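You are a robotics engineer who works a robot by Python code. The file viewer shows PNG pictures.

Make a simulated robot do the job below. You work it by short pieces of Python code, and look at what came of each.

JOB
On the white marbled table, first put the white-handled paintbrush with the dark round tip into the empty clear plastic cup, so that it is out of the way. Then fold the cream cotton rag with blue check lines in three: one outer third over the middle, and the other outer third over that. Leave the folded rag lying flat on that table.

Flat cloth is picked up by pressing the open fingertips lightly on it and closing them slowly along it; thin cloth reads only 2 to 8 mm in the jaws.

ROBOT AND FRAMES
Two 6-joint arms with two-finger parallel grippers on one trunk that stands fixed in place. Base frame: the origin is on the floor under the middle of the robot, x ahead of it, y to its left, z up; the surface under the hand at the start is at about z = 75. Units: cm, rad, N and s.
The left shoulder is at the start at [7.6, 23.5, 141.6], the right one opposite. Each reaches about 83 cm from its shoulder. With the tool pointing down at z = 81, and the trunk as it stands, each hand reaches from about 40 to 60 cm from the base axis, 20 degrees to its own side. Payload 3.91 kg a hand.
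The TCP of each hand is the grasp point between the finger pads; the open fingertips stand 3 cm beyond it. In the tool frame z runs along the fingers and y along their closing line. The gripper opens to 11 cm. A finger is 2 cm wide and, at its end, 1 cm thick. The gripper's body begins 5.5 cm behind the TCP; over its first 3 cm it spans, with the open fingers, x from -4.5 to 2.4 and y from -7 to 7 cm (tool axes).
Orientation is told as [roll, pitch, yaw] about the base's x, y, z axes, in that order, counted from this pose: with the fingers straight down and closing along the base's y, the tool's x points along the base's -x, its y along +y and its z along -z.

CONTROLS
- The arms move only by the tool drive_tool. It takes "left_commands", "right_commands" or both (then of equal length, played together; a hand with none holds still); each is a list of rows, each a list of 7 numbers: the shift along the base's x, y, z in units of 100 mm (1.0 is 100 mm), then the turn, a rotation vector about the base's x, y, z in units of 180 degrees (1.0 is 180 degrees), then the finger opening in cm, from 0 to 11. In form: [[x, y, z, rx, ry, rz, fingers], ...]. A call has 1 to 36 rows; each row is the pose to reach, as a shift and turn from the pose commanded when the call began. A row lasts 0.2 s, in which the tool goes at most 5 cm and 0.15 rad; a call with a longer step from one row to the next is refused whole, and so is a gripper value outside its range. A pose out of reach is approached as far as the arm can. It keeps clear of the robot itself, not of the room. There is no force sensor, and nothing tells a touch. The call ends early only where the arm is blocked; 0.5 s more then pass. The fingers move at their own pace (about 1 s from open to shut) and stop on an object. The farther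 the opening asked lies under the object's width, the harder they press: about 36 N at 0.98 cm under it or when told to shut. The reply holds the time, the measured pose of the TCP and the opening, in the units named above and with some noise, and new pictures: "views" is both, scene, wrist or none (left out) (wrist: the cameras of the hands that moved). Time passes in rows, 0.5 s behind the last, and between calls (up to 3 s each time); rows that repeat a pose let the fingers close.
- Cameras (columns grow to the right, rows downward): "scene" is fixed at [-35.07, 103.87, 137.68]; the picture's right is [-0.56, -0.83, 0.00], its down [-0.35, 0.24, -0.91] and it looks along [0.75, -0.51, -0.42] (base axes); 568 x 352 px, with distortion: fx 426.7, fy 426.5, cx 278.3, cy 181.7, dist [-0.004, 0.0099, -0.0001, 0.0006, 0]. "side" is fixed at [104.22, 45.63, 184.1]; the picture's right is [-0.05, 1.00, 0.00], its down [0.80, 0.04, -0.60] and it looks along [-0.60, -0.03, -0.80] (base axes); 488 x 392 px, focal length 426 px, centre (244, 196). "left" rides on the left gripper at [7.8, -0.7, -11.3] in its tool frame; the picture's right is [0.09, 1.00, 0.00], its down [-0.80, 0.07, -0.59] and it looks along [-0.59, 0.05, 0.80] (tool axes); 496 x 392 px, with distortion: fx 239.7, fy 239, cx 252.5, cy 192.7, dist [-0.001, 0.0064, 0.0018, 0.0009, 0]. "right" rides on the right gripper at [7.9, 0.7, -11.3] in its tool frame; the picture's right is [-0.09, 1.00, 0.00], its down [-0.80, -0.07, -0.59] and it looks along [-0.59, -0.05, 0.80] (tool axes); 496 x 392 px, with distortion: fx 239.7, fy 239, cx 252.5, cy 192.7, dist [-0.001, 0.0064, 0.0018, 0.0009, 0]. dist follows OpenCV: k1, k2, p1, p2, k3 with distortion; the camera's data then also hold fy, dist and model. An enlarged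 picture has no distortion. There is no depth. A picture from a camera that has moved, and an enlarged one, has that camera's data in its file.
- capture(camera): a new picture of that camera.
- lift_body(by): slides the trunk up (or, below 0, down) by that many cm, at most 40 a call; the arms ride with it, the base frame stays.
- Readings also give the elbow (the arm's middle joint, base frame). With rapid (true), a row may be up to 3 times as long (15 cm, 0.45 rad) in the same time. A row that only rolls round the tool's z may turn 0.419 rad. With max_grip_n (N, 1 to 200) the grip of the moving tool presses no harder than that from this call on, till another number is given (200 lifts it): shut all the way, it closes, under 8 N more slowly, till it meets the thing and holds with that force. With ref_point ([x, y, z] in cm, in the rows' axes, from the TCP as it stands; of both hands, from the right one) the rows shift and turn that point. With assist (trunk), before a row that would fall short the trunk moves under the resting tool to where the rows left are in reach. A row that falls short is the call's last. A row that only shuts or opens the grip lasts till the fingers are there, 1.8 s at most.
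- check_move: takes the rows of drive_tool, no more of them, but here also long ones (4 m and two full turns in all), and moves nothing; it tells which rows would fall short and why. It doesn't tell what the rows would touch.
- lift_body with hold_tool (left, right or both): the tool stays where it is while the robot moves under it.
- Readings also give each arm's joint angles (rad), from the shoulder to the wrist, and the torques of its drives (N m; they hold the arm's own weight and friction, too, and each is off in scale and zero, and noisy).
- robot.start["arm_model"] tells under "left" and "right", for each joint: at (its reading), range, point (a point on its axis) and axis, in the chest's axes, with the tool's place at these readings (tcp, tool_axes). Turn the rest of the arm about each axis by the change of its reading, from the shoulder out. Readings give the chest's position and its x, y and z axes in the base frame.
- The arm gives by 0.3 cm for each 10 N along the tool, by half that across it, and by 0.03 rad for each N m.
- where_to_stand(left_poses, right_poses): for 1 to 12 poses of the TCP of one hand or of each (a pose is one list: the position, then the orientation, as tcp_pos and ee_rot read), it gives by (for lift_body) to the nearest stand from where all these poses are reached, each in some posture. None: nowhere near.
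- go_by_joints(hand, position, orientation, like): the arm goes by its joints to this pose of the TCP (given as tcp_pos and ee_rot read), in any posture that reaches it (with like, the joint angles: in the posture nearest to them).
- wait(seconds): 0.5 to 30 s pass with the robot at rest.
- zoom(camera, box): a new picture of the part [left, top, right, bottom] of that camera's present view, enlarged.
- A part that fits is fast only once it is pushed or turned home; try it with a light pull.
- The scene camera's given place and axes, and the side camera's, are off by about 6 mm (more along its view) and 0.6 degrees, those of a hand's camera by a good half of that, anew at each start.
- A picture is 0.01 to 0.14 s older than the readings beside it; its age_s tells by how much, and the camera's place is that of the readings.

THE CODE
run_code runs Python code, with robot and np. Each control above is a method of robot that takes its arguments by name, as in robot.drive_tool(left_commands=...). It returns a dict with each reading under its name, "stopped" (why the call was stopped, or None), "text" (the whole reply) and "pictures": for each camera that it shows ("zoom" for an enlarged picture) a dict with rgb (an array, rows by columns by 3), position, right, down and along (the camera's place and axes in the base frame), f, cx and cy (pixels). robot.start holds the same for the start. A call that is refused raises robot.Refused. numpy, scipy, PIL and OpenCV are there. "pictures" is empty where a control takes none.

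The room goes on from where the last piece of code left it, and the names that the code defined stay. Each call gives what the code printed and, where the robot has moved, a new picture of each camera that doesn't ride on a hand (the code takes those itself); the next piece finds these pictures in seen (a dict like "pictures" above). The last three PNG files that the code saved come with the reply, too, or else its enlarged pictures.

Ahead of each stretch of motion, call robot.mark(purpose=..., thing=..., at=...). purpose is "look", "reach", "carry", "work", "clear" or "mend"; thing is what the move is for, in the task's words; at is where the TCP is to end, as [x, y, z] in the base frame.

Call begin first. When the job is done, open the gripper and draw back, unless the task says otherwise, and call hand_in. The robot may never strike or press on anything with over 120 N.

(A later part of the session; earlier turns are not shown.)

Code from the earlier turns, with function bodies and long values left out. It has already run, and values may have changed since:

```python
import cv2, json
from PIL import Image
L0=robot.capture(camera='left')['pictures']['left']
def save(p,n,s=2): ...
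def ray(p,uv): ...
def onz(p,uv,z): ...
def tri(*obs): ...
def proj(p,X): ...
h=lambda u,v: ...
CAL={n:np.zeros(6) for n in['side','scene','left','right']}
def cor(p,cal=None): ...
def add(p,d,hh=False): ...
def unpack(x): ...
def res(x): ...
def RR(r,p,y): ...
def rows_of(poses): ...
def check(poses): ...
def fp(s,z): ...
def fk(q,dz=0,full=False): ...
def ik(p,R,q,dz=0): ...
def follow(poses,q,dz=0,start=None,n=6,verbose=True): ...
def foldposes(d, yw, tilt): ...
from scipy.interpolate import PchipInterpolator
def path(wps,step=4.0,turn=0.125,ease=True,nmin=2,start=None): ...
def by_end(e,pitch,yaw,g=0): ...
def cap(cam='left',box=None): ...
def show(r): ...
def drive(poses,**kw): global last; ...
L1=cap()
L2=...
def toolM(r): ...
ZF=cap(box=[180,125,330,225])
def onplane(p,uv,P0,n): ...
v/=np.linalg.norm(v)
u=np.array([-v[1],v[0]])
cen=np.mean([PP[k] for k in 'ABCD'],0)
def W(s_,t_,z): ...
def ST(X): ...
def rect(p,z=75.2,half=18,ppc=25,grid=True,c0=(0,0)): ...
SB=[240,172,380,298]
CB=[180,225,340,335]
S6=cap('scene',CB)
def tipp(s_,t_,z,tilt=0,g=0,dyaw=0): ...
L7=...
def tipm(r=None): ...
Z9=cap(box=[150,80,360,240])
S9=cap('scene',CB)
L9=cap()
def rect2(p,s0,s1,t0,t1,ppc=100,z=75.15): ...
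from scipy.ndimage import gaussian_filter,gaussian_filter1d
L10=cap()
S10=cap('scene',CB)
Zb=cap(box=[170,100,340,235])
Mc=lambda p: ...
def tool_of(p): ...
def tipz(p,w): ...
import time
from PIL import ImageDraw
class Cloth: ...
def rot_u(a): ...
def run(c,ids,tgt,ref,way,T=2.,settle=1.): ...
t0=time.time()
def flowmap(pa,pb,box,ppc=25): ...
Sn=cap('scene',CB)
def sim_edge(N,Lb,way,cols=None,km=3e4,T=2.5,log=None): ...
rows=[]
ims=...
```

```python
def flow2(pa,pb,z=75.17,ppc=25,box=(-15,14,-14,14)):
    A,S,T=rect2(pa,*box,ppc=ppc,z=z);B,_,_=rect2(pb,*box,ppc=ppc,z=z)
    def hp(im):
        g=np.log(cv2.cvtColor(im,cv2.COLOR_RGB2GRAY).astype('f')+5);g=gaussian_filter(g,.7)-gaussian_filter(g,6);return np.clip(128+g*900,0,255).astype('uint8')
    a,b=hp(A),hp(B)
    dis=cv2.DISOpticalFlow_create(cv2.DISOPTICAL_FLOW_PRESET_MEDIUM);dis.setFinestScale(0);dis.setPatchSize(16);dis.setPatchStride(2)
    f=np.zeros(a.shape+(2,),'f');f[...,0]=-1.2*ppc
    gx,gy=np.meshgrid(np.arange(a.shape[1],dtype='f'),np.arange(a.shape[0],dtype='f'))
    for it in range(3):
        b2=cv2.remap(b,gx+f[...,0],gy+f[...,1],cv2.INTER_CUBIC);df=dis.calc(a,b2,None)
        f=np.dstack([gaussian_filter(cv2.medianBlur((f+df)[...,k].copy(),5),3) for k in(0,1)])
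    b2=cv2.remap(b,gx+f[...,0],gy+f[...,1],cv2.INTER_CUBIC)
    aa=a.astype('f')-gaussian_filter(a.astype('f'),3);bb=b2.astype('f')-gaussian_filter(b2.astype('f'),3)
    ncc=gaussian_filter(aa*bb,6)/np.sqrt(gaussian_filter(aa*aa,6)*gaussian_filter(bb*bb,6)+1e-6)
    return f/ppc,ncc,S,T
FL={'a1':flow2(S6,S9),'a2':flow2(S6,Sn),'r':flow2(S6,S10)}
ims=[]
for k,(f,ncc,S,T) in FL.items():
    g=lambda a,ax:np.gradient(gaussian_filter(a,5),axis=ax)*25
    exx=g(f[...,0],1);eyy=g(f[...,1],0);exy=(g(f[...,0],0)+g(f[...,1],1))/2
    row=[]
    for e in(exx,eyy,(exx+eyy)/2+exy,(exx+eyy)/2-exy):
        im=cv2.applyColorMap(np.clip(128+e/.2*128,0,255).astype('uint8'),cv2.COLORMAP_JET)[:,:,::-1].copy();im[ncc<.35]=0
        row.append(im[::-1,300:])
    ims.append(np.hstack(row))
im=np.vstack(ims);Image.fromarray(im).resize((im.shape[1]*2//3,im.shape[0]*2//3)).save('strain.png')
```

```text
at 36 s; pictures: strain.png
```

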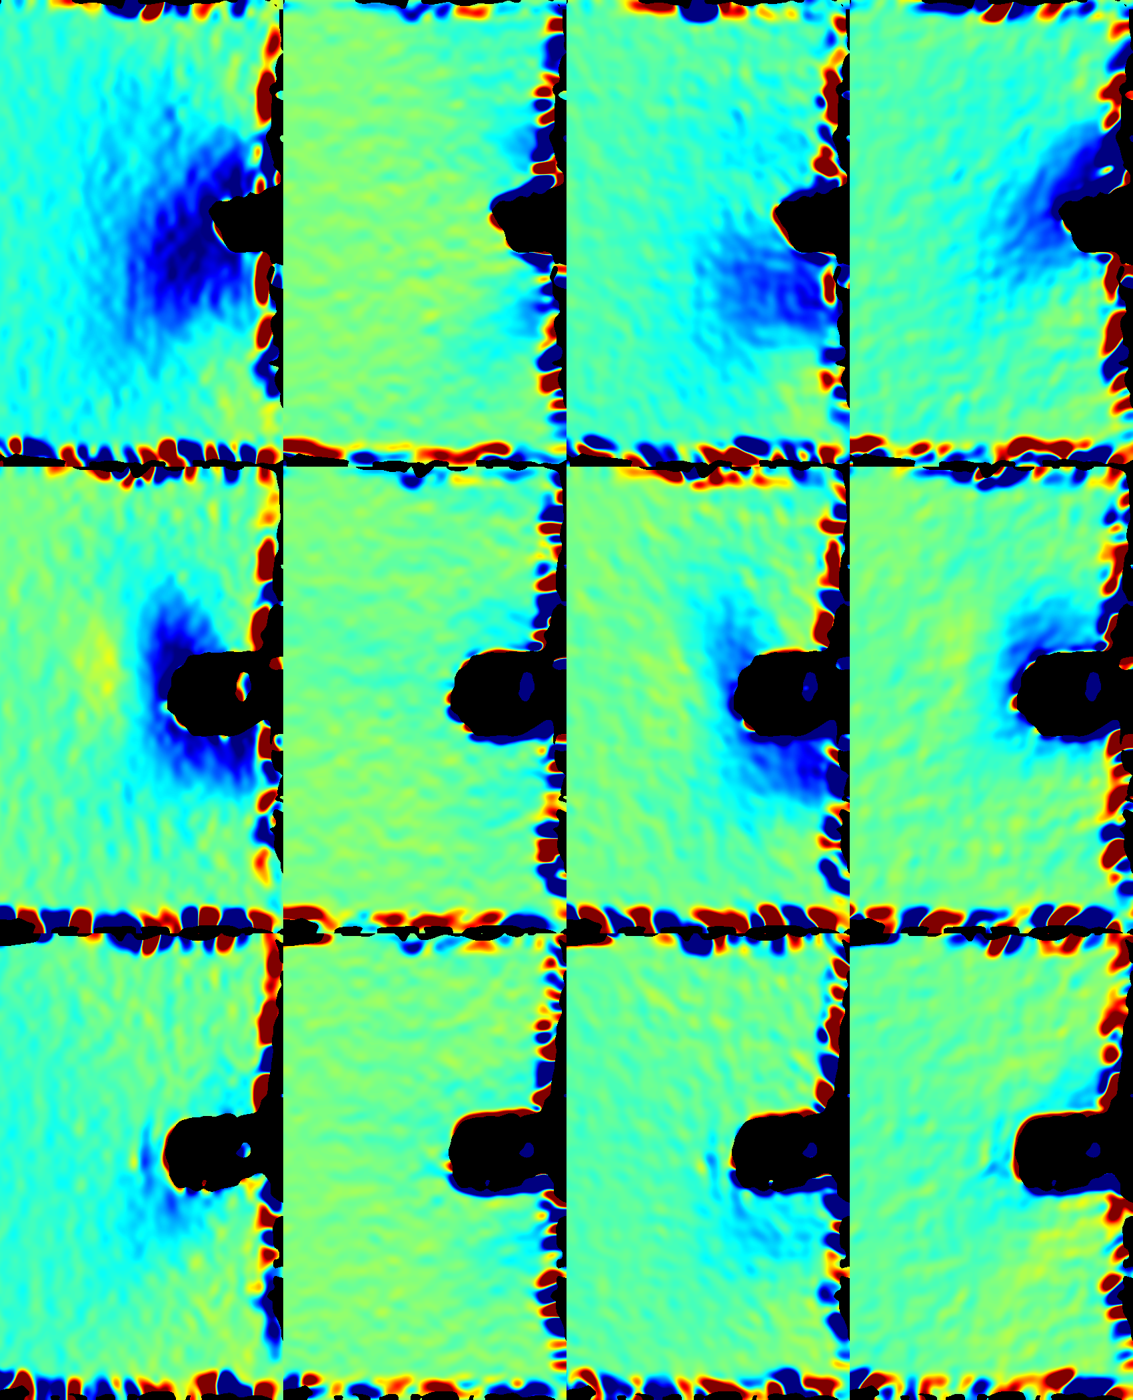

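```python
from scipy.interpolate import RBFInterpolator,CubicSpline
# material coordinates (0..1) from the check pattern of the start picture
px=np.array([[(126,775),(279,760),(442,768),(609,769),(784,776)],[(117,617),(271,598),(432,603),(593,610),(760,610)],[(102,454),(258,437),(424,437),(591,448),(763,447)],[(118,291),(272,278),(430,273),(592,288),(761,287)],[(117,125),(276,118),(440,108),(607,125),(778,126)]],float)
mA=np.array([0,.2375,.4875,.7375,1]);mB=np.array([0,.25,.5,.75,1])
stp=np.stack([px[...,0]/25-18,18-px[...,1]/25],-1).reshape(-1,2);mat=np.stack(np.meshgrid(mA,mB),-1).reshape(-1,2)
toM=RBFInterpolator(stp,mat)
def basis(x,N,kind):
    g=x*(N-1);i=np.clip(np.floor(g).astype(int),0,N-2);t=g-i
    if kind=='cr': w=np.stack([-.5*t**3+t*t-.5*t,1.5*t**3-2.5*t*t+1,-1.5*t**3+2*t*t+.5*t,.5*t**3-.5*t*t],1)
    elif kind=='bs': w=np.stack([(1-t)**3,3*t**3-6*t*t+4,-3*t**3+3*t*t+3*t+1,t**3],1)/6
    else: w=np.stack([0*t,1-t,t,0*t],1)
    B=np.zeros((len(x),N+2))
    for k in range(4): B[np.arange(len(x)),i+k]=w[:,k]
    B[:,1]+=2*B[:,0];B[:,2]-=B[:,0];B[:,N]+=2*B[:,N+1];B[:,N-1]-=B[:,N+1]
    return B[:,1:N+1]
DATA={}
for k,(f,ncc,S,T) in FL.items():
    sl=(slice(None,None,5),slice(None,None,5));P_=np.stack([S[sl].ravel(),T[sl].ravel()],1);m=toM(P_)
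    from scipy.ndimage import minimum_filter
    ok=(minimum_filter(ncc,15)[sl].ravel()>.4)&(m.min(1)>.04)&(m.max(1)<.95)
    DATA[k]=(m[ok],f[sl].reshape(-1,2)[ok])
def truss(N,dg,kd=1):
    I=lambda i,j:i*N+j;K=np.zeros((2*N*N,)*2)
    def e(a,b,n,k=1):
        d=np.zeros(2*N*N);d[2*a:2*a+2]=n;d[2*b:2*b+2]=-np.array(n);K[:]+=k*np.outer(d,d)
    for i in range(N):
        for j in range(N):
            if i<N-1:e(I(i,j),I(i+1,j),(1,0))
            if j<N-1:e(I(i,j),I(i,j+1),(0,1))
            if i<N-1 and j<N-1:
                A=dg=='A' or (dg=='alt0' and (i+j)%2==0) or (dg=='alt1' and (i+j)%2==1)
                if A:e(I(i,j),I(i+1,j+1),(.707,.707),kd)
                else:e(I(i+1,j),I(i,j+1),(.707,-.707),kd)
    return K
for N in(7,8,9,10,11,12):
  for kind in('cr','bs'):
    out=[]
    for k in('a1','a2'):
        m,d=DATA[k];B=np.einsum('ni,nj->nij',basis(m[:,0],N,kind),basis(m[:,1],N,kind)).reshape(len(m),-1)
        c=np.linalg.lstsq(B,d,rcond=1e-4)[0];out.append('%s interp %.4f'%(k,np.sqrt(np.mean((B@c-d)**2))))
    m,d=DATA['a1'];B=np.einsum('ni,nj->nij',basis(m[:,0],N,kind),basis(m[:,1],N,kind)).reshape(len(m),-1)
    a=np.linspace(-13,13,N);GS,GT=[z.ravel() for z in np.meshgrid(a,a,indexing='ij')]
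    for dg in('A','B','alt0','alt1'):
        Ki=np.linalg.pinv(truss(N,dg));near=np.where((GS>13-26/(N-1)-.1)&(np.abs(GT)<26/(N-1)+.1))[0]
        U=[Ki[:,2*n+c] for n in near for c in(0,1)]+[np.ravel(np.c_[1+0*GS,0*GS]),np.ravel(np.c_[0*GS,1+0*GS]),np.ravel(np.c_[-GT,GS])]
        A=np.stack([(B@x.reshape(-1,2)).ravel() for x in U],1);c=np.linalg.lstsq(A,d.ravel(),rcond=None)[0];out.append('%s %.4f'%(dg,np.sqrt(np.mean((A@c-d.ravel())**2))))
    print(N,kind,out)
```

```text
7 cr ['a1 interp 0.0079', 'a2 interp 0.0097', 'A 0.1089', 'B 0.1066', 'alt0 0.1034', 'alt1 0.1147']
7 bs ['a1 interp 0.0067', 'a2 interp 0.0082', 'A 0.0808', 'B 0.0818', 'alt0 0.0780', 'alt1 0.0876']
8 cr ['a1 interp 0.0057', 'a2 interp 0.0057', 'A 0.1347', 'B 0.1300', 'alt0 0.1324', 'alt1 0.1338']
8 bs ['a1 interp 0.0046', 'a2 interp 0.0054', 'A 0.1054', 'B 0.1033', 'alt0 0.1115', 'alt1 0.1107']
9 cr ['a1 interp 0.0041', 'a2 interp 0.0044', 'A 0.1240', 'B 0.1192', 'alt0 0.1236', 'alt1 0.1182']
9 bs ['a1 interp 0.0037', 'a2 interp 0.0037', 'A 0.0985', 'B 0.0970', 'alt0 0.0993', 'alt1 0.0971']
10 cr ['a1 interp 0.0043', 'a2 interp 0.0049', 'A 0.1402', 'B 0.1345', 'alt0 0.1372', 'alt1 0.1364']
10 bs ['a1 interp 0.0039', 'a2 interp 0.0040', 'A 0.1161', 'B 0.1116', 'alt0 0.1197', 'alt1 0.1210']
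11 cr ['a1 interp 0.0041', 'a2 interp 0.0042', 'A 0.1262', 'B 0.1207', 'alt0 0.1210', 'alt1 0.1239']
11 bs ['a1 interp 0.0037', 'a2 interp 0.0037', 'A 0.1093', 'B 0.1060', 'alt0 0.1084', 'alt1 0.1066']
12 cr ['a1 interp 0.0038', 'a2 interp 0.0038', 'A 0.1406', 'B 0.1337', 'alt0 0.1372', 'alt1 0.1362']
12 bs ['a1 interp 0.0036', 'a2 interp 0.0035', 'A 0.1227', 'B 0.1166', 'alt0 0.1256', 'alt1 0.1229']
at 36 s; pictures: none, as the robot has not moved
```

```python
N=9;fromM=RBFInterpolator(mat,stp)
gm=np.stack(np.meshgrid(np.linspace(0,1,N),np.linspace(0,1,N),indexing='ij'),-1).reshape(-1,2);X0=fromM(gm).reshape(N,N,2)
D2=np.diff(np.eye(N),2,axis=0);Rg_=np.vstack([np.kron(D2,np.eye(N)),np.kron(np.eye(N),D2)])*0.03
np.set_printoptions(precision=1,linewidth=170)
for k in('a1','a2'):
    m,d=DATA[k];B=np.einsum('ni,nj->nij',basis(m[:,0],N,'bs'),basis(m[:,1],N,'bs')).reshape(len(m),-1)
    c=np.linalg.lstsq(np.vstack([B,Rg_]),np.vstack([d,np.zeros((len(Rg_),2))]),rcond=None)[0].reshape(N,N,2);X1=X0+c
    st_=lambda f:(100*(np.linalg.norm(f(X1),axis=-1)/np.linalg.norm(f(X0),axis=-1)-1)).T[::-1]
    print(k,'us*10');print((c[...,0].T[::-1]*10))
    for nm,f in[('along s',lambda X:X[1:]-X[:-1]),('along t',lambda X:X[:,1:]-X[:,:-1]),('diag A(+,+)',lambda X:X[1:,1:]-X[:-1,:-1]),('diag B(+,-)',lambda X:X[1:,:-1]-X[:-1,1:])]:
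        print(nm);print(st_(f)[:,2:])
np.set_printoptions(precision=3)
```

```text
a1 us*10
[[-10.4 -10.3 -11.  -11.7 -12.6 -13.6 -13.7 -13.4 -15. ]
 [-10.2 -10.3 -10.8 -11.6 -12.6 -13.5 -15.3 -16.4 -16.2]
 [-10.  -10.  -10.7 -11.4 -12.5 -13.8 -15.7 -18.5 -18.4]
 [ -9.9  -9.9 -10.5 -11.4 -12.3 -13.9 -15.9 -17.5 -25. ]
 [ -9.8  -9.8 -10.3 -11.1 -12.3 -13.7 -16.4 -23.2 -30.4]
 [ -9.7  -9.7 -10.3 -11.1 -12.3 -13.7 -16.2 -23.3 -27. ]
 [ -9.7  -9.7 -10.2 -11.1 -12.3 -13.7 -16.8 -18.1 -18. ]
 [ -9.7  -9.7 -10.3 -11.  -12.3 -13.7 -15.3 -16.8 -16.5]
 [ -9.6  -9.6 -10.  -11.2 -12.1 -13.6 -14.2 -14.8 -14.3]]
along s
[[ -2.   -2.8  -3.    0.3   1.1  -4.7]
 [ -2.6  -3.1  -2.8  -5.3  -3.1   1. ]
 [ -2.1  -3.5  -4.   -5.7  -8.6   0.4]
 [ -2.7  -2.9  -4.8  -6.1  -4.9 -22.7]
 [ -2.6  -3.6  -4.   -8.1 -21.  -21.6]
 [ -2.5  -3.5  -4.4  -7.4 -22.  -11.6]
 [ -2.8  -3.6  -4.3  -9.6  -4.1   1.3]
 [ -2.3  -4.1  -4.3  -4.7  -4.6   0.9]
 [ -3.5  -3.   -4.3  -2.   -1.8   1.5]]
along t
[[ -0.6   0.4  -0.3   0.6  -2.4  -1.9  -3.1]
 [  0.4  -0.3   0.2  -0.6   0.7  -3.4  -0.4]
 [ -0.2   0.3  -0.1   0.1  -1.6  -0.5 -12.4]
 [  0.1  -0.    0.    0.3   0.4   0.9   4.2]
 [  0.    0.1   0.1  -0.   -0.4   1.1   0.7]
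 [ -0.    0.   -0.1   0.    0.8   0.5  -8.4]
 [  0.    0.1   0.3  -0.   -0.2  -5.9   1. ]
 [ -0.2  -0.4  -0.5  -1.   -1.    0.6  -0. ]]
diag A(+,+)
[[ -1.2  -1.5  -1.7  -1.7  -1.1  -2.4]
 [ -1.2  -1.9  -1.9  -3.   -3.7  -1.3]
 [ -1.2  -1.8  -2.4  -3.8  -5.6  -6.7]
 [ -1.5  -1.8  -2.5  -3.5  -2.8  -0.9]
 [ -1.1  -1.9  -2.3  -4.3 -11.3  -9.5]
 [ -1.3  -1.8  -2.3  -3.7 -10.6 -12.6]
 [ -1.3  -2.   -2.1  -5.1  -5.3   1.7]
 [ -1.6  -2.1  -2.7  -3.2  -2.1   0.5]]
diag B(+,-)
[[ -1.2  -1.3  -1.1  -1.8  -2.2  -1.9]
 [ -1.   -1.3  -1.6  -2.4  -3.5   0.3]
 [ -1.1  -1.2  -2.   -2.9  -2.3 -12.3]
 [ -1.1  -1.5  -1.9  -3.4  -9.6 -18.6]
 [ -1.4  -1.6  -1.9  -3.7  -8.5  -5.6]
 [ -1.3  -1.8  -2.   -4.1  -1.9   2.5]
 [ -1.2  -1.6  -2.   -2.4  -2.4  -2.6]
 [ -1.6  -1.9  -2.4  -1.5  -1.5   0.9]]
a2 us*10
[[-10.4 -10.3 -10.4 -10.3 -10.4 -10.4 -10.6 -10.4 -11. ]
 [-10.1 -10.2 -10.4 -10.4 -10.5 -10.7 -11.7 -12.5 -12.6]
 [-10.  -10.  -10.3 -10.5 -10.4 -10.8 -12.3 -13.4 -14. ]
 [-10.   -9.9 -10.2 -10.5 -10.9 -10.8  -9.3 -19.  -17.2]
 [ -9.9  -9.9  -9.9 -10.4 -10.8 -11.6  -9.8 -18.5 -24.5]
 [-10.   -9.9 -10.  -10.3 -10.8 -11.2 -12.3 -16.2 -22.8]
 [ -9.9  -9.9 -10.  -10.3 -10.7 -11.2 -12.6 -13.1 -12.8]
 [-10.   -9.9 -10.2 -10.4 -10.6 -11.3 -11.5 -12.6 -12.5]
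 [ -9.9  -9.9 -10.  -10.4 -10.6 -11.1 -11.2 -11.1 -11.5]]
along s
[[  0.3  -0.1   0.   -0.2   0.7  -1.8]
 [ -0.   -0.2  -0.5  -2.9  -2.4  -0.5]
 [ -0.7   0.3  -1.   -4.7  -3.2  -2. ]
 [ -0.8  -1.3   0.3   4.7 -29.8   5.6]
 [ -1.4  -1.   -2.4   5.3 -26.5 -18. ]
 [ -1.   -1.3  -1.4  -3.4 -11.8 -20.2]
 [ -1.   -1.1  -1.5  -4.4  -1.8   1.3]
 [ -0.7  -0.7  -2.1  -0.7  -3.4   0.5]
 [ -1.2  -0.4  -1.5  -0.5   0.2  -1.1]]
along t
[[-0.6  0.5 -0.5  0.8 -1.6 -0.4 -3. ]
 [ 0.1 -0.1  0.4 -0.6 -1.   0.6  1.3]
 [-0.6 -0.8 -1.1 -0.8  1.5 -3.3 -3.7]
 [-0.9 -0.7 -1.  -2.2 -2.3 -0.3 -7.6]
 [-0.2 -0.2 -0.3  0.3 -1.8  0.8 -1.4]
 [-0.3  0.1  0.3 -0.   0.5 -1.5  1. ]
 [-0.  -0.  -0.   0.   1.2 -3.3 -0.1]
 [ 0.1 -0.4  0.1 -0.1 -0.9  0.2 -0.5]]
diag A(+,+)
[[  0.2  -0.2   0.1  -0.8  -0.4  -1.4]
 [ -0.2   0.   -0.7  -1.9  -2.8  -0.8]
 [ -0.7  -0.6  -0.3  -2.7  -8.7   3.3]
 [ -1.   -1.1  -0.7   1.9 -14.2  -1.1]
 [ -0.6  -0.7  -1.    1.6 -11.   -9.5]
 [ -0.6  -0.5  -0.6  -1.5  -7.5 -11.5]
 [ -0.3  -0.4  -0.6  -1.9  -3.    1.7]
 [ -0.6  -0.4  -0.9  -1.1  -1.2  -0.2]]
diag B(+,-)
[[ -0.2  -0.   -0.2  -1.2  -1.5  -1.5]
 [ -0.1   0.1  -0.2  -2.6   0.    0.7]
 [ -0.8  -0.9  -0.9   2.6  -9.4  -5.3]
 [ -0.9  -0.9  -1.9   1.1 -13.5 -10.3]
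 [ -0.8  -0.7  -0.9  -1.4  -8.   -9.1]
 [ -0.6  -0.5  -0.7  -2.1  -0.1   1.2]
 [ -0.5  -0.5  -1.1  -0.2  -0.9  -2.1]
 [ -0.5  -0.3  -0.9  -0.1  -0.8  -0.3]]
at 36 s; pictures: none, as the robot has not moved
```

```python
robot.mark(purpose='mend',thing='cream cotton rag, take the first edge',at=list(map(float,tipp(8.8,.5,74.85)[0].round(1))))
drive([tipp(7.9,.55,75.8,0,0),tipp(8.6,.5,76.2,0,3),tipp(8.8,.5,75.9,0,5.0)])
def tipx(p=None):
    P,M=tool_of(p or cap());return (ST(P+M@[0,0,3])+[0,0,.12]).round(2)
L11=cap();print(tipm(),tipx(L11));Image.fromarray(rect(L11,half=8,ppc=50,c0=(8,0))).save('L11.png')
S11=cap('scene',CB);Image.fromarray(rect(S11)).save('S11.png')
```

```text
stopped None t 37.3 tcp [41.01, 56.93, 78.89] rot [ 0.1  0.1 51.5] w 4.96 
 cmd [41.11 57.04 78.9 ] [ 0.   0.  51.4] q [0.133, 0.745, 0.0, 1.086, 0.763, -1.339, 0.597] tq [11.07, 14.5, -0.99, 5.08, 0.03, -0.05, -0.01] chest [0.58, 0.34, 131.58]
[ 8.79  0.35 75.89] [ 8.85  0.15 76.04]
at 37 s; pictures: scene, side, L11.png, S11.png
```

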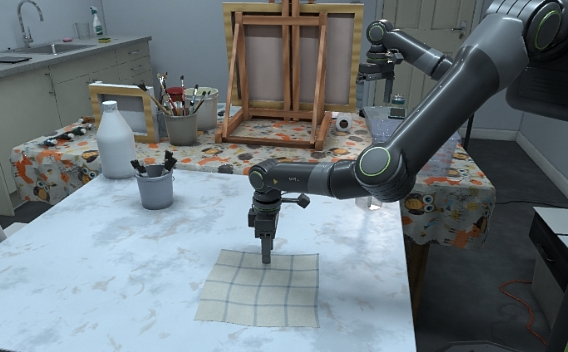

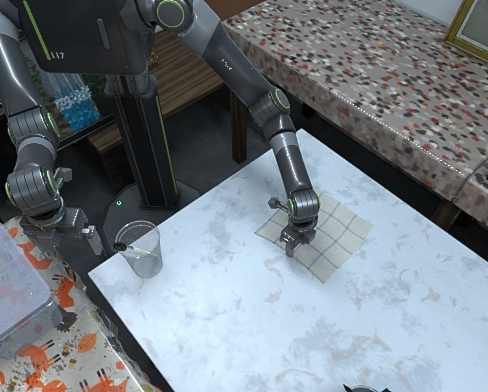

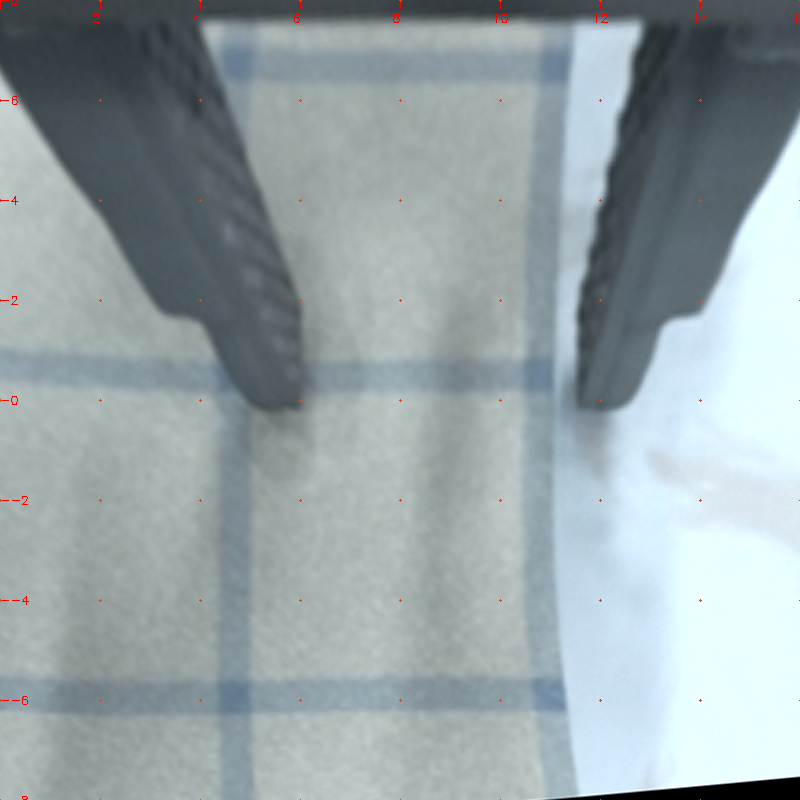

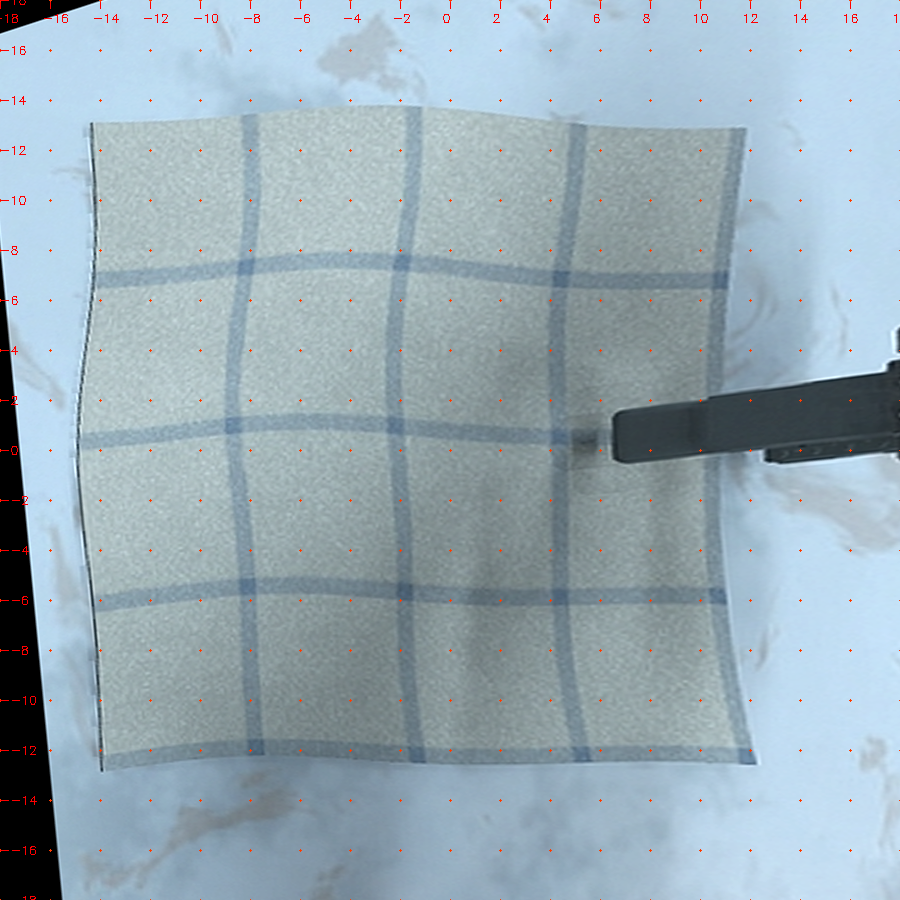

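```python
def padp(s_,t_,z,tilt,g,side=1):
    """pose from the lower edge of the outer pad (side=+1: the pad on the +s side)"""
    a=np.radians(tilt)
    return tipp(s_-side*g/2*np.cos(a),t_,z+side*g/2*np.sin(a),tilt,g)
T0=.55
drive([padp(11.35,T0,75.2,0,5),padp(11.35,T0,74.85,0,5),padp(11.2,T0,74.85,0,5),padp(10.35,T0,74.85,0.3,4),padp(9.6,T0,74.85,.5,3.0)])
Za=cap(box=[150,80,360,240]);print(tipx(Za));save(Za,'Za.png')
edge_px=proj(cor(Za),W(9.6,-1.2,75.15));print(edge_px*2)
```

```text
stopped None t 39.1 tcp [40.48, 57.32, 78.09] rot [ 0.3  0.2 51.2] w 2.98 
 cmd [40.61 57.5  77.86] [ 0.5  0.  51.4] q [0.136, 0.738, 0.0, 1.042, 0.757, -1.312, 0.569] tq [9.04, 12.48, -1.0, 4.26, -0.01, -0.21, 0.03] chest [0.48, 0.15, 131.58]
[ 8.2   0.18 75.19]
[375.627 278.222]
at 39 s; pictures: scene, side, Za.png
```

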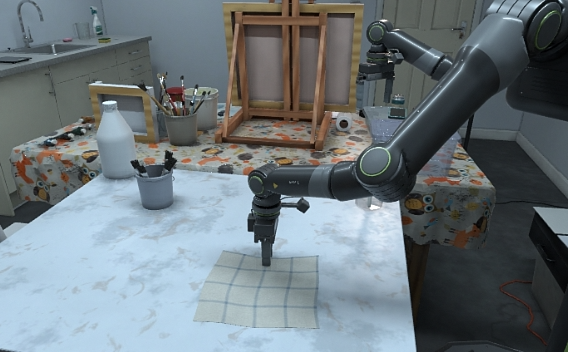

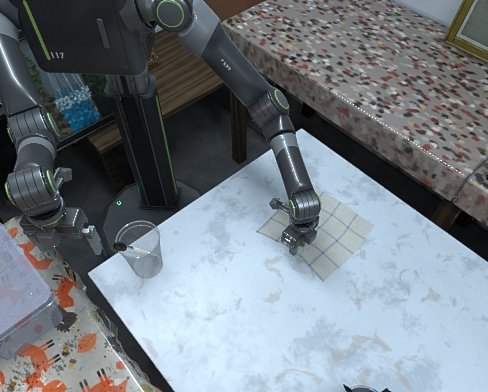

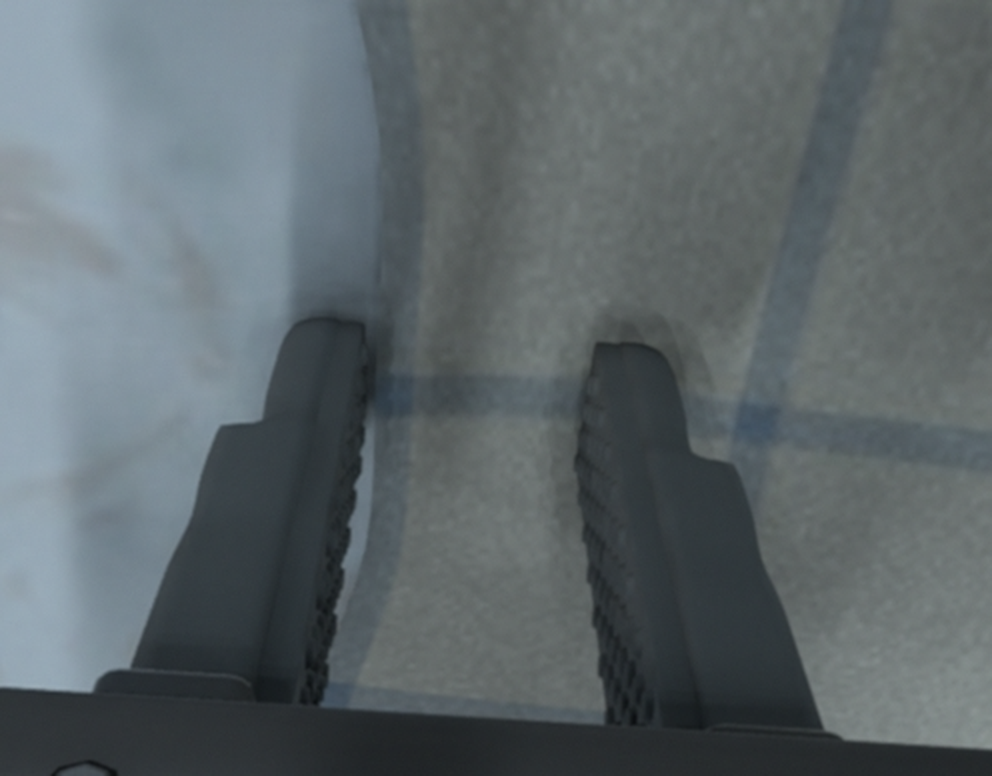

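```python
drive([padp(9.2,T0,75.35,1,3),padp(8.5,T0,76.05,5,3),padp(7.8,T0,76.75,11,3),padp(7.3,T0,77.2,17,3)])
Za=cap(box=[130,60,380,260]);print(tipx(Za));save(Za,'Za.png')
save(cap('scene',CB),'Sa.png');save(cap('side',SB),'Da.png')
```

```text
stopped None t 40.3 tcp [39.25, 58.24, 80.79] rot [17.   0.1 51.5] w 2.92 
 cmd [39.53 58.37 80.51] [17.   0.  51.4] q [0.192, 0.705, 0.0, 1.094, 0.469, -1.567, 0.66] tq [13.03, 13.16, -1.33, 4.75, -0.22, -0.24, -0.04] chest [0.66, 0.28, 131.54]
[ 5.9   0.28 77.72]
at 40 s; pictures: scene, side, Za.png, Sa.png, Da.png
```

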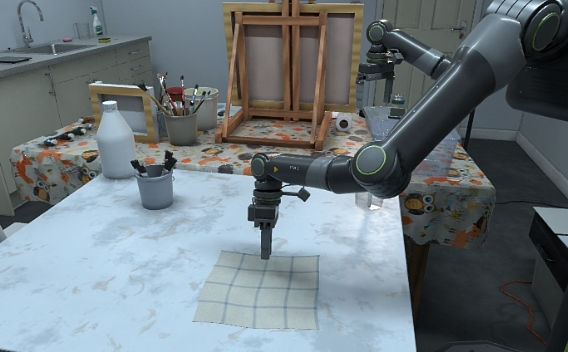

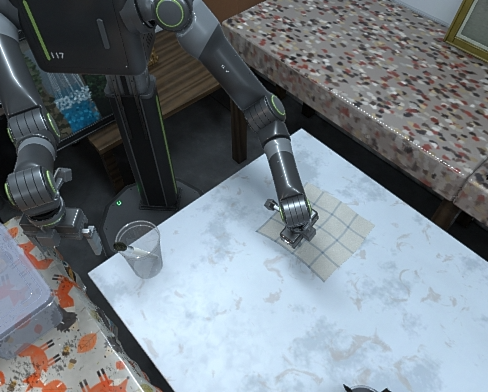

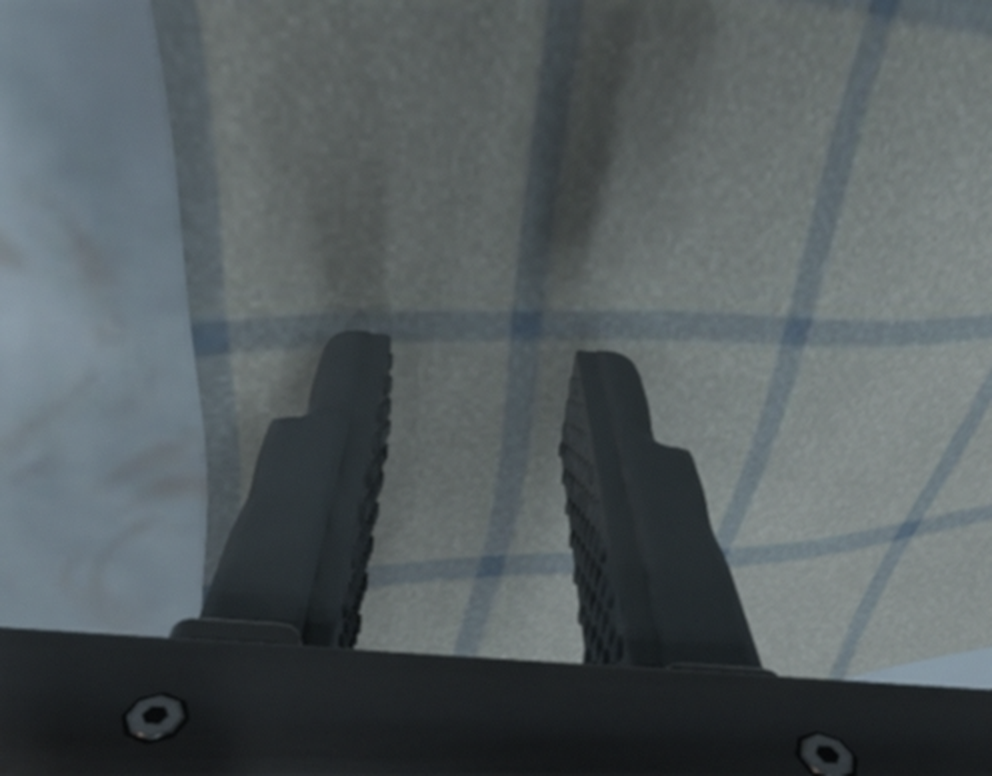

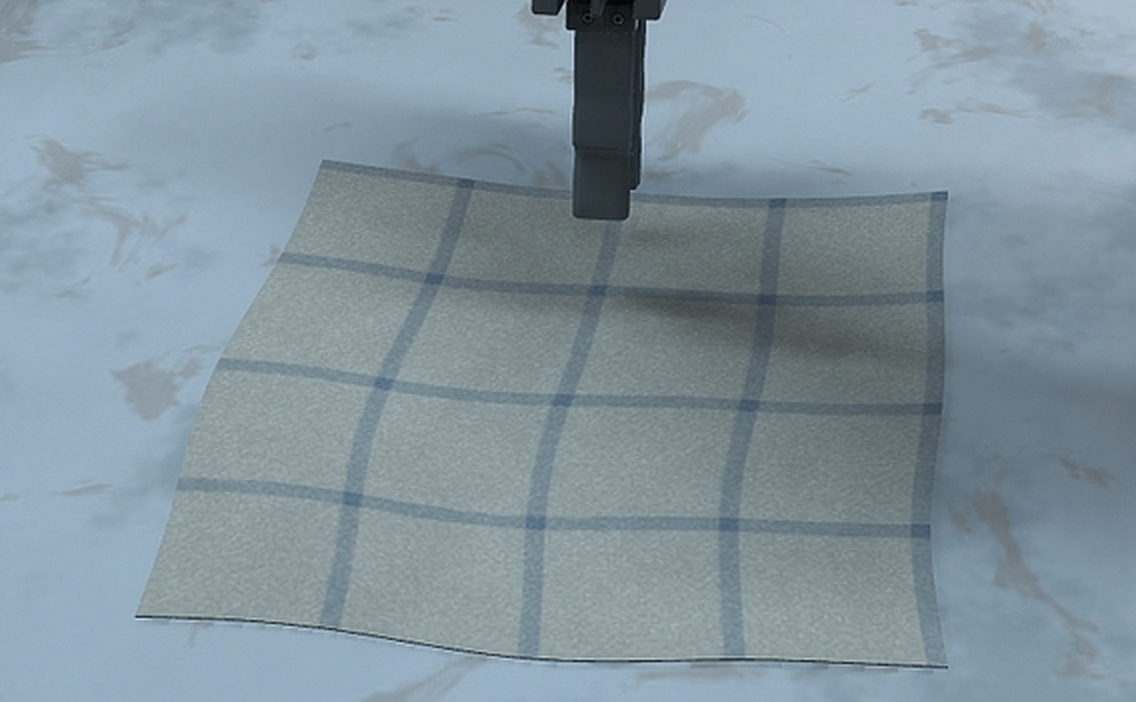

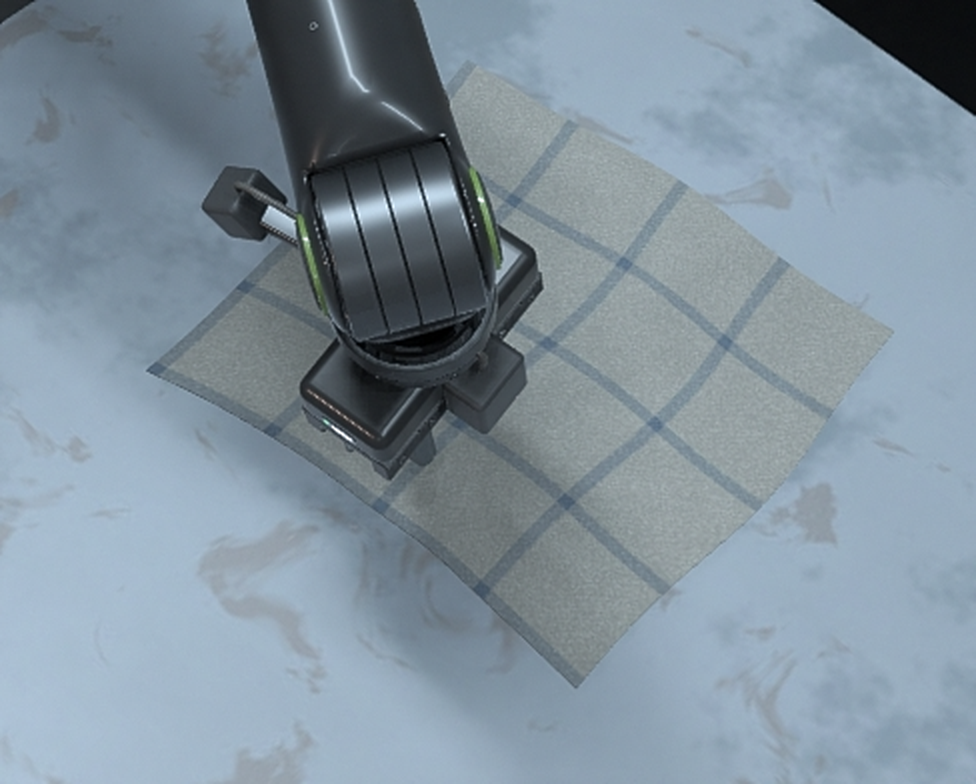

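```python
L12=cap()
def samp(p,cal,X):
    q=cor(p,{'left':cal,'side':CAL['side'],'scene':CAL['scene']});uv=proj(q,X)
    g=p.setdefault('g',gaussian_filter(np.log(p['rgb'][...,0].astype('f')+5)-np.log(p['rgb'][...,2].astype('f')+5),1.0))
    from scipy.ndimage import map_coordinates
    return map_coordinates(g,[uv[1],uv[0]],order=3,mode='nearest'),uv
S_,T_=np.meshgrid(np.arange(13.6,18.5,.05),np.arange(-5,-.8,.05))
def XX(z):return np.stack([cen[0]+v[0]*S_+u[0]*T_,cen[1]+v[1]*S_+u[1]*T_,np.full_like(S_,z)],-1).reshape(-1,3)
views=dict(L7=L7,L9=L9,L10=L10,L11=L11,L12=L12,L2=L2,L1=L1,L0=L0)
for a,b in[('L7','L9'),('L7','L10'),('L7','L11'),('L9','L10'),('L9','L11'),('L7','L12'),('L9','L12')]:
    zs=np.arange(74,76.2,.05);sc=[]
    for z in zs:
        A=samp(views[a],CAL['left'],XX(z))[0];B=samp(views[b],CAL['left'],XX(z))[0];sc.append(np.corrcoef(A,B)[0,1])
    print(a,b,zs[np.argmax(sc)].round(2),max(sc).round(3),(views[a]['position']-views[b]['position']).round(1))
# fingertip's near inner corners from their spacing
for nm,p,l,r_,w in[('L2zoom',ZF,h(205,188),h(738,233),5.0),('ZL',L0,h(326,283),h(674,312),11.0)]:
    q=cor(p);P,M=tool_of(p);o,d1=ray(q,l);_,d2=ray(q,r_);o=M.T@(o-P);d1=M.T@d1;d2=M.T@d2
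    k=np.linalg.lstsq(np.c_[d2,-d1],[0,w,0],rcond=None)[0];print(nm,o+d1*k[1],o+d2*k[0])
```

```text
L7 L9 74.2 0.991 [ 0.4 -1.   2.9]
L7 L10 75.3 0.993 [ 1.9 -1.9  1.7]
L7 L11 74.2 0.991 [ 1.5 -1.5  2. ]
L9 L10 76.2 0.977 [ 1.5 -0.9 -1.2]
L9 L11 74.0 0.978 [ 1.1 -0.5 -0.9]
L7 L12 74.6 0.991 [ 0.4 -0.8  1.1]
L9 L12 74.05 0.983 [ 0.   0.2 -1.8]
L2zoom [ 1.065 -2.47   2.185] [1.047 2.53  2.177]
ZL [ 0.925 -5.466  2.446] [0.888 5.534 2.428]
at 40 s; pictures: none, as the robot has not moved
```

```python
def crop_tool(p,size=600):
    # same virtual view for any picture of the hand camera
    xs,ys=np.meshgrid(np.linspace(-.16,.16,size),np.linspace(-.3,.05,size))
    mx=(p['cx']+p['f']*xs).astype('f');my=(p['cy']+p.get('fy',p['f'])*ys).astype('f')
    return np.clip(cv2.remap(p['rgb'],mx,my,cv2.INTER_CUBIC)*1.7,0,255).astype('uint8')
Image.fromarray(np.hstack([crop_tool(Z9),crop_tool(Zb)])).save('cmp.png')
Image.fromarray(rect(L12,half=8,ppc=50,c0=(8,0))).save('L12.png')
S12=cap('scene',CB);Image.fromarray(rect(S12)).save('S12.png')
```

```text
at 40 s; pictures: cmp.png, L12.png, S12.png
```

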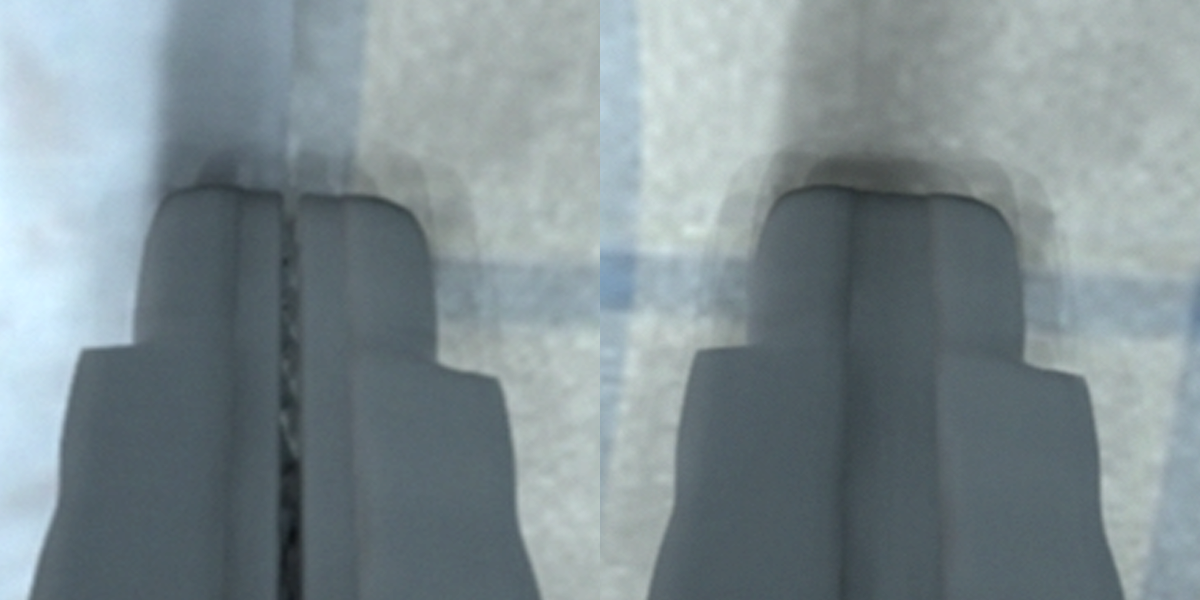

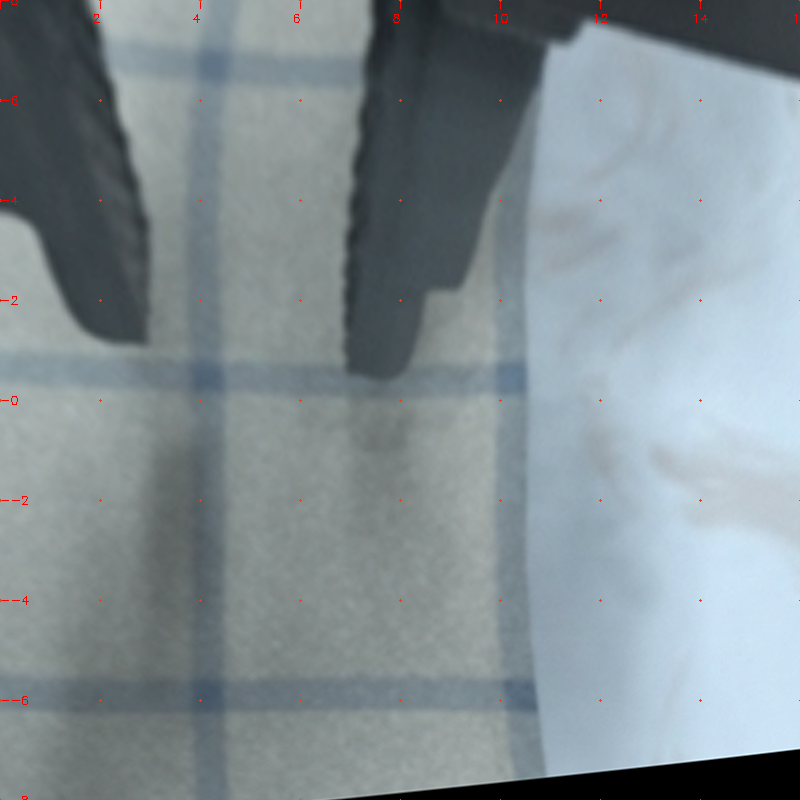

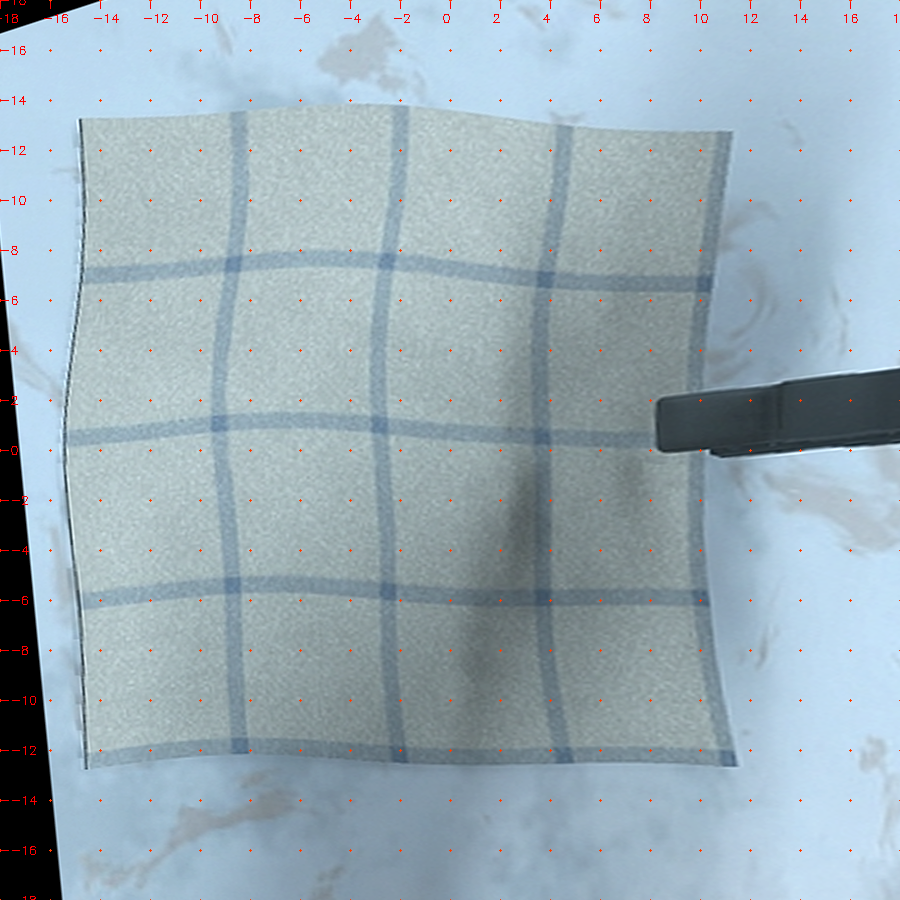

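```python
T0=.65
robot.mark(purpose='mend',thing='cream cotton rag, take the first edge',at=list(map(float,tipp(8.2,T0,74.75)[0].round(1))))
drive([padp(8.9,T0,77.0,10,3.2),padp(10.4,T0,76.3,3,3.4),padp(10.8,T0,75.4,0,3.4),padp(10.8,T0,74.75,0,3.4),
       tipp(9.0,T0,74.72,1,2.8),tipp(8.7,T0,74.72,1,2.0),tipp(8.4,T0,74.72,1,1.2),tipp(8.2,T0,74.72,1,.5),tipp(8.1,T0,74.72,1,0)])
Za=cap(box=[170,100,340,235]);print(tipx(Za));save(Za,'Za.png')
Image.fromarray(np.hstack([crop_tool(Z9),crop_tool(Za)])).save('cmp.png')
```

```text
stopped None t 47.3 tcp [40.61, 57.47, 78.1] rot [ 1.  -0.2 51.5] w 0.0 
 cmd [40.7  57.56 77.72] [ 1.   0.  51.4] q [0.145, 0.735, 0.0, 1.033, 0.742, -1.318, 0.572] tq [9.07, 12.05, -0.94, 3.89, 0.02, -0.12, -0.04] chest [0.49, 0.39, 131.43]
[ 8.22  0.38 75.04]
at 47 s; pictures: scene, side, Za.png, cmp.png
```

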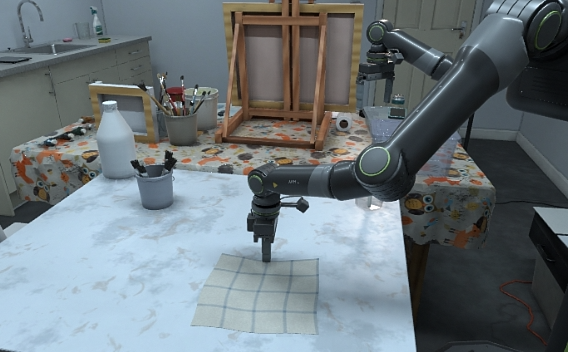

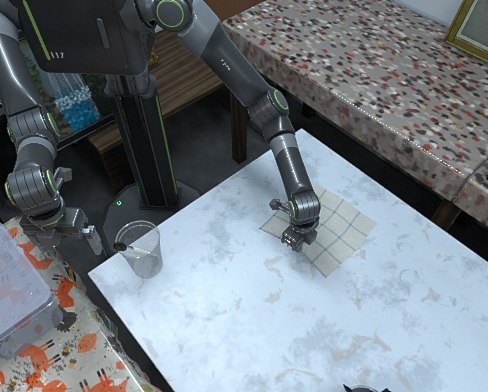

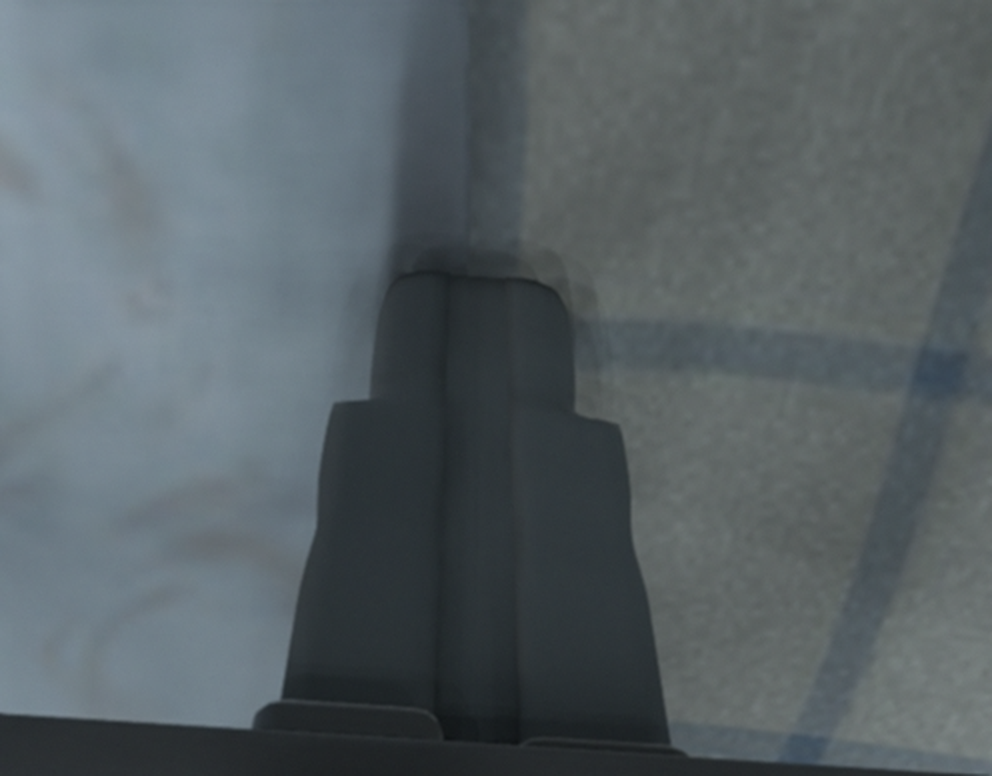

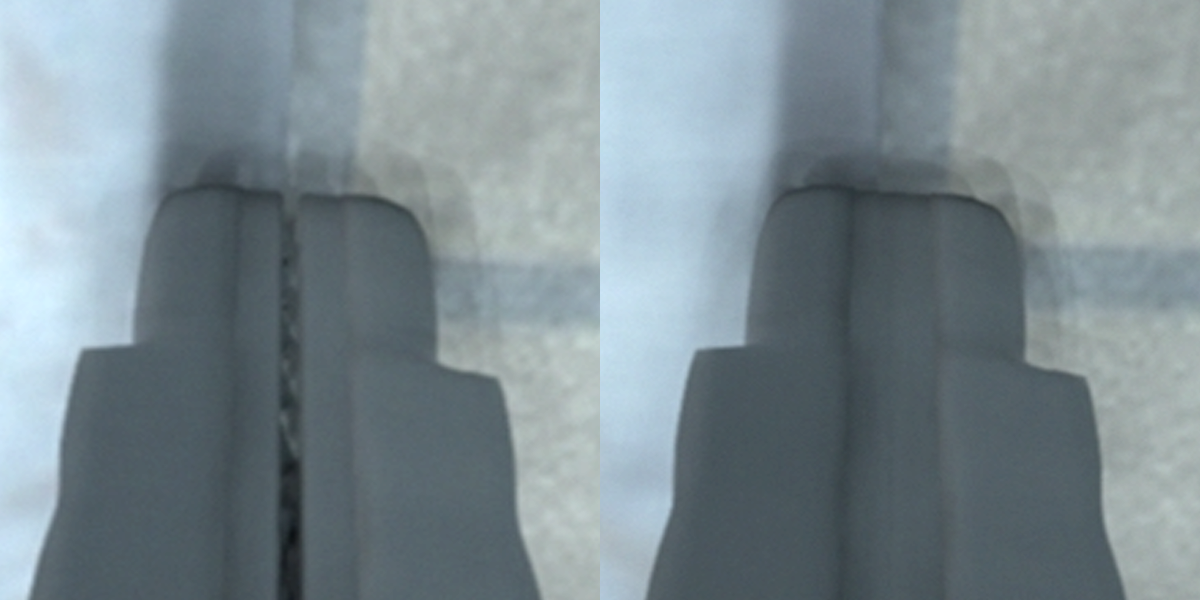

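```python
drive([tipp(8.05,T0,75.4,1,0),tipp(7.9,T0,76.2,.5,0),tipp(7.6,T0,77.0,0,0)])
Za=cap(box=[130,60,380,260]);print(tipx(Za));save(Za,'Za.png')
S13=cap('scene',CB);save(S13,'Sa.png');Image.fromarray(rect(S13)).save('S13.png')
```

```text
stopped None t 48.4 tcp [40.06, 57.77, 80.28] rot [ 0.2  0.1 51.3] w 0.0 
 cmd [40.27 57.91 80.  ] [ 0.   0.  51.4] q [0.105, 0.782, 0.0, 1.126, 0.796, -1.356, 0.607] tq [10.97, 15.1, -1.05, 4.61, 0.07, 0.08, -0.09] chest [0.47, 0.28, 131.46]
[ 7.73  0.27 77.18]
at 48 s; pictures: scene, side, Za.png, Sa.png, S13.png
```

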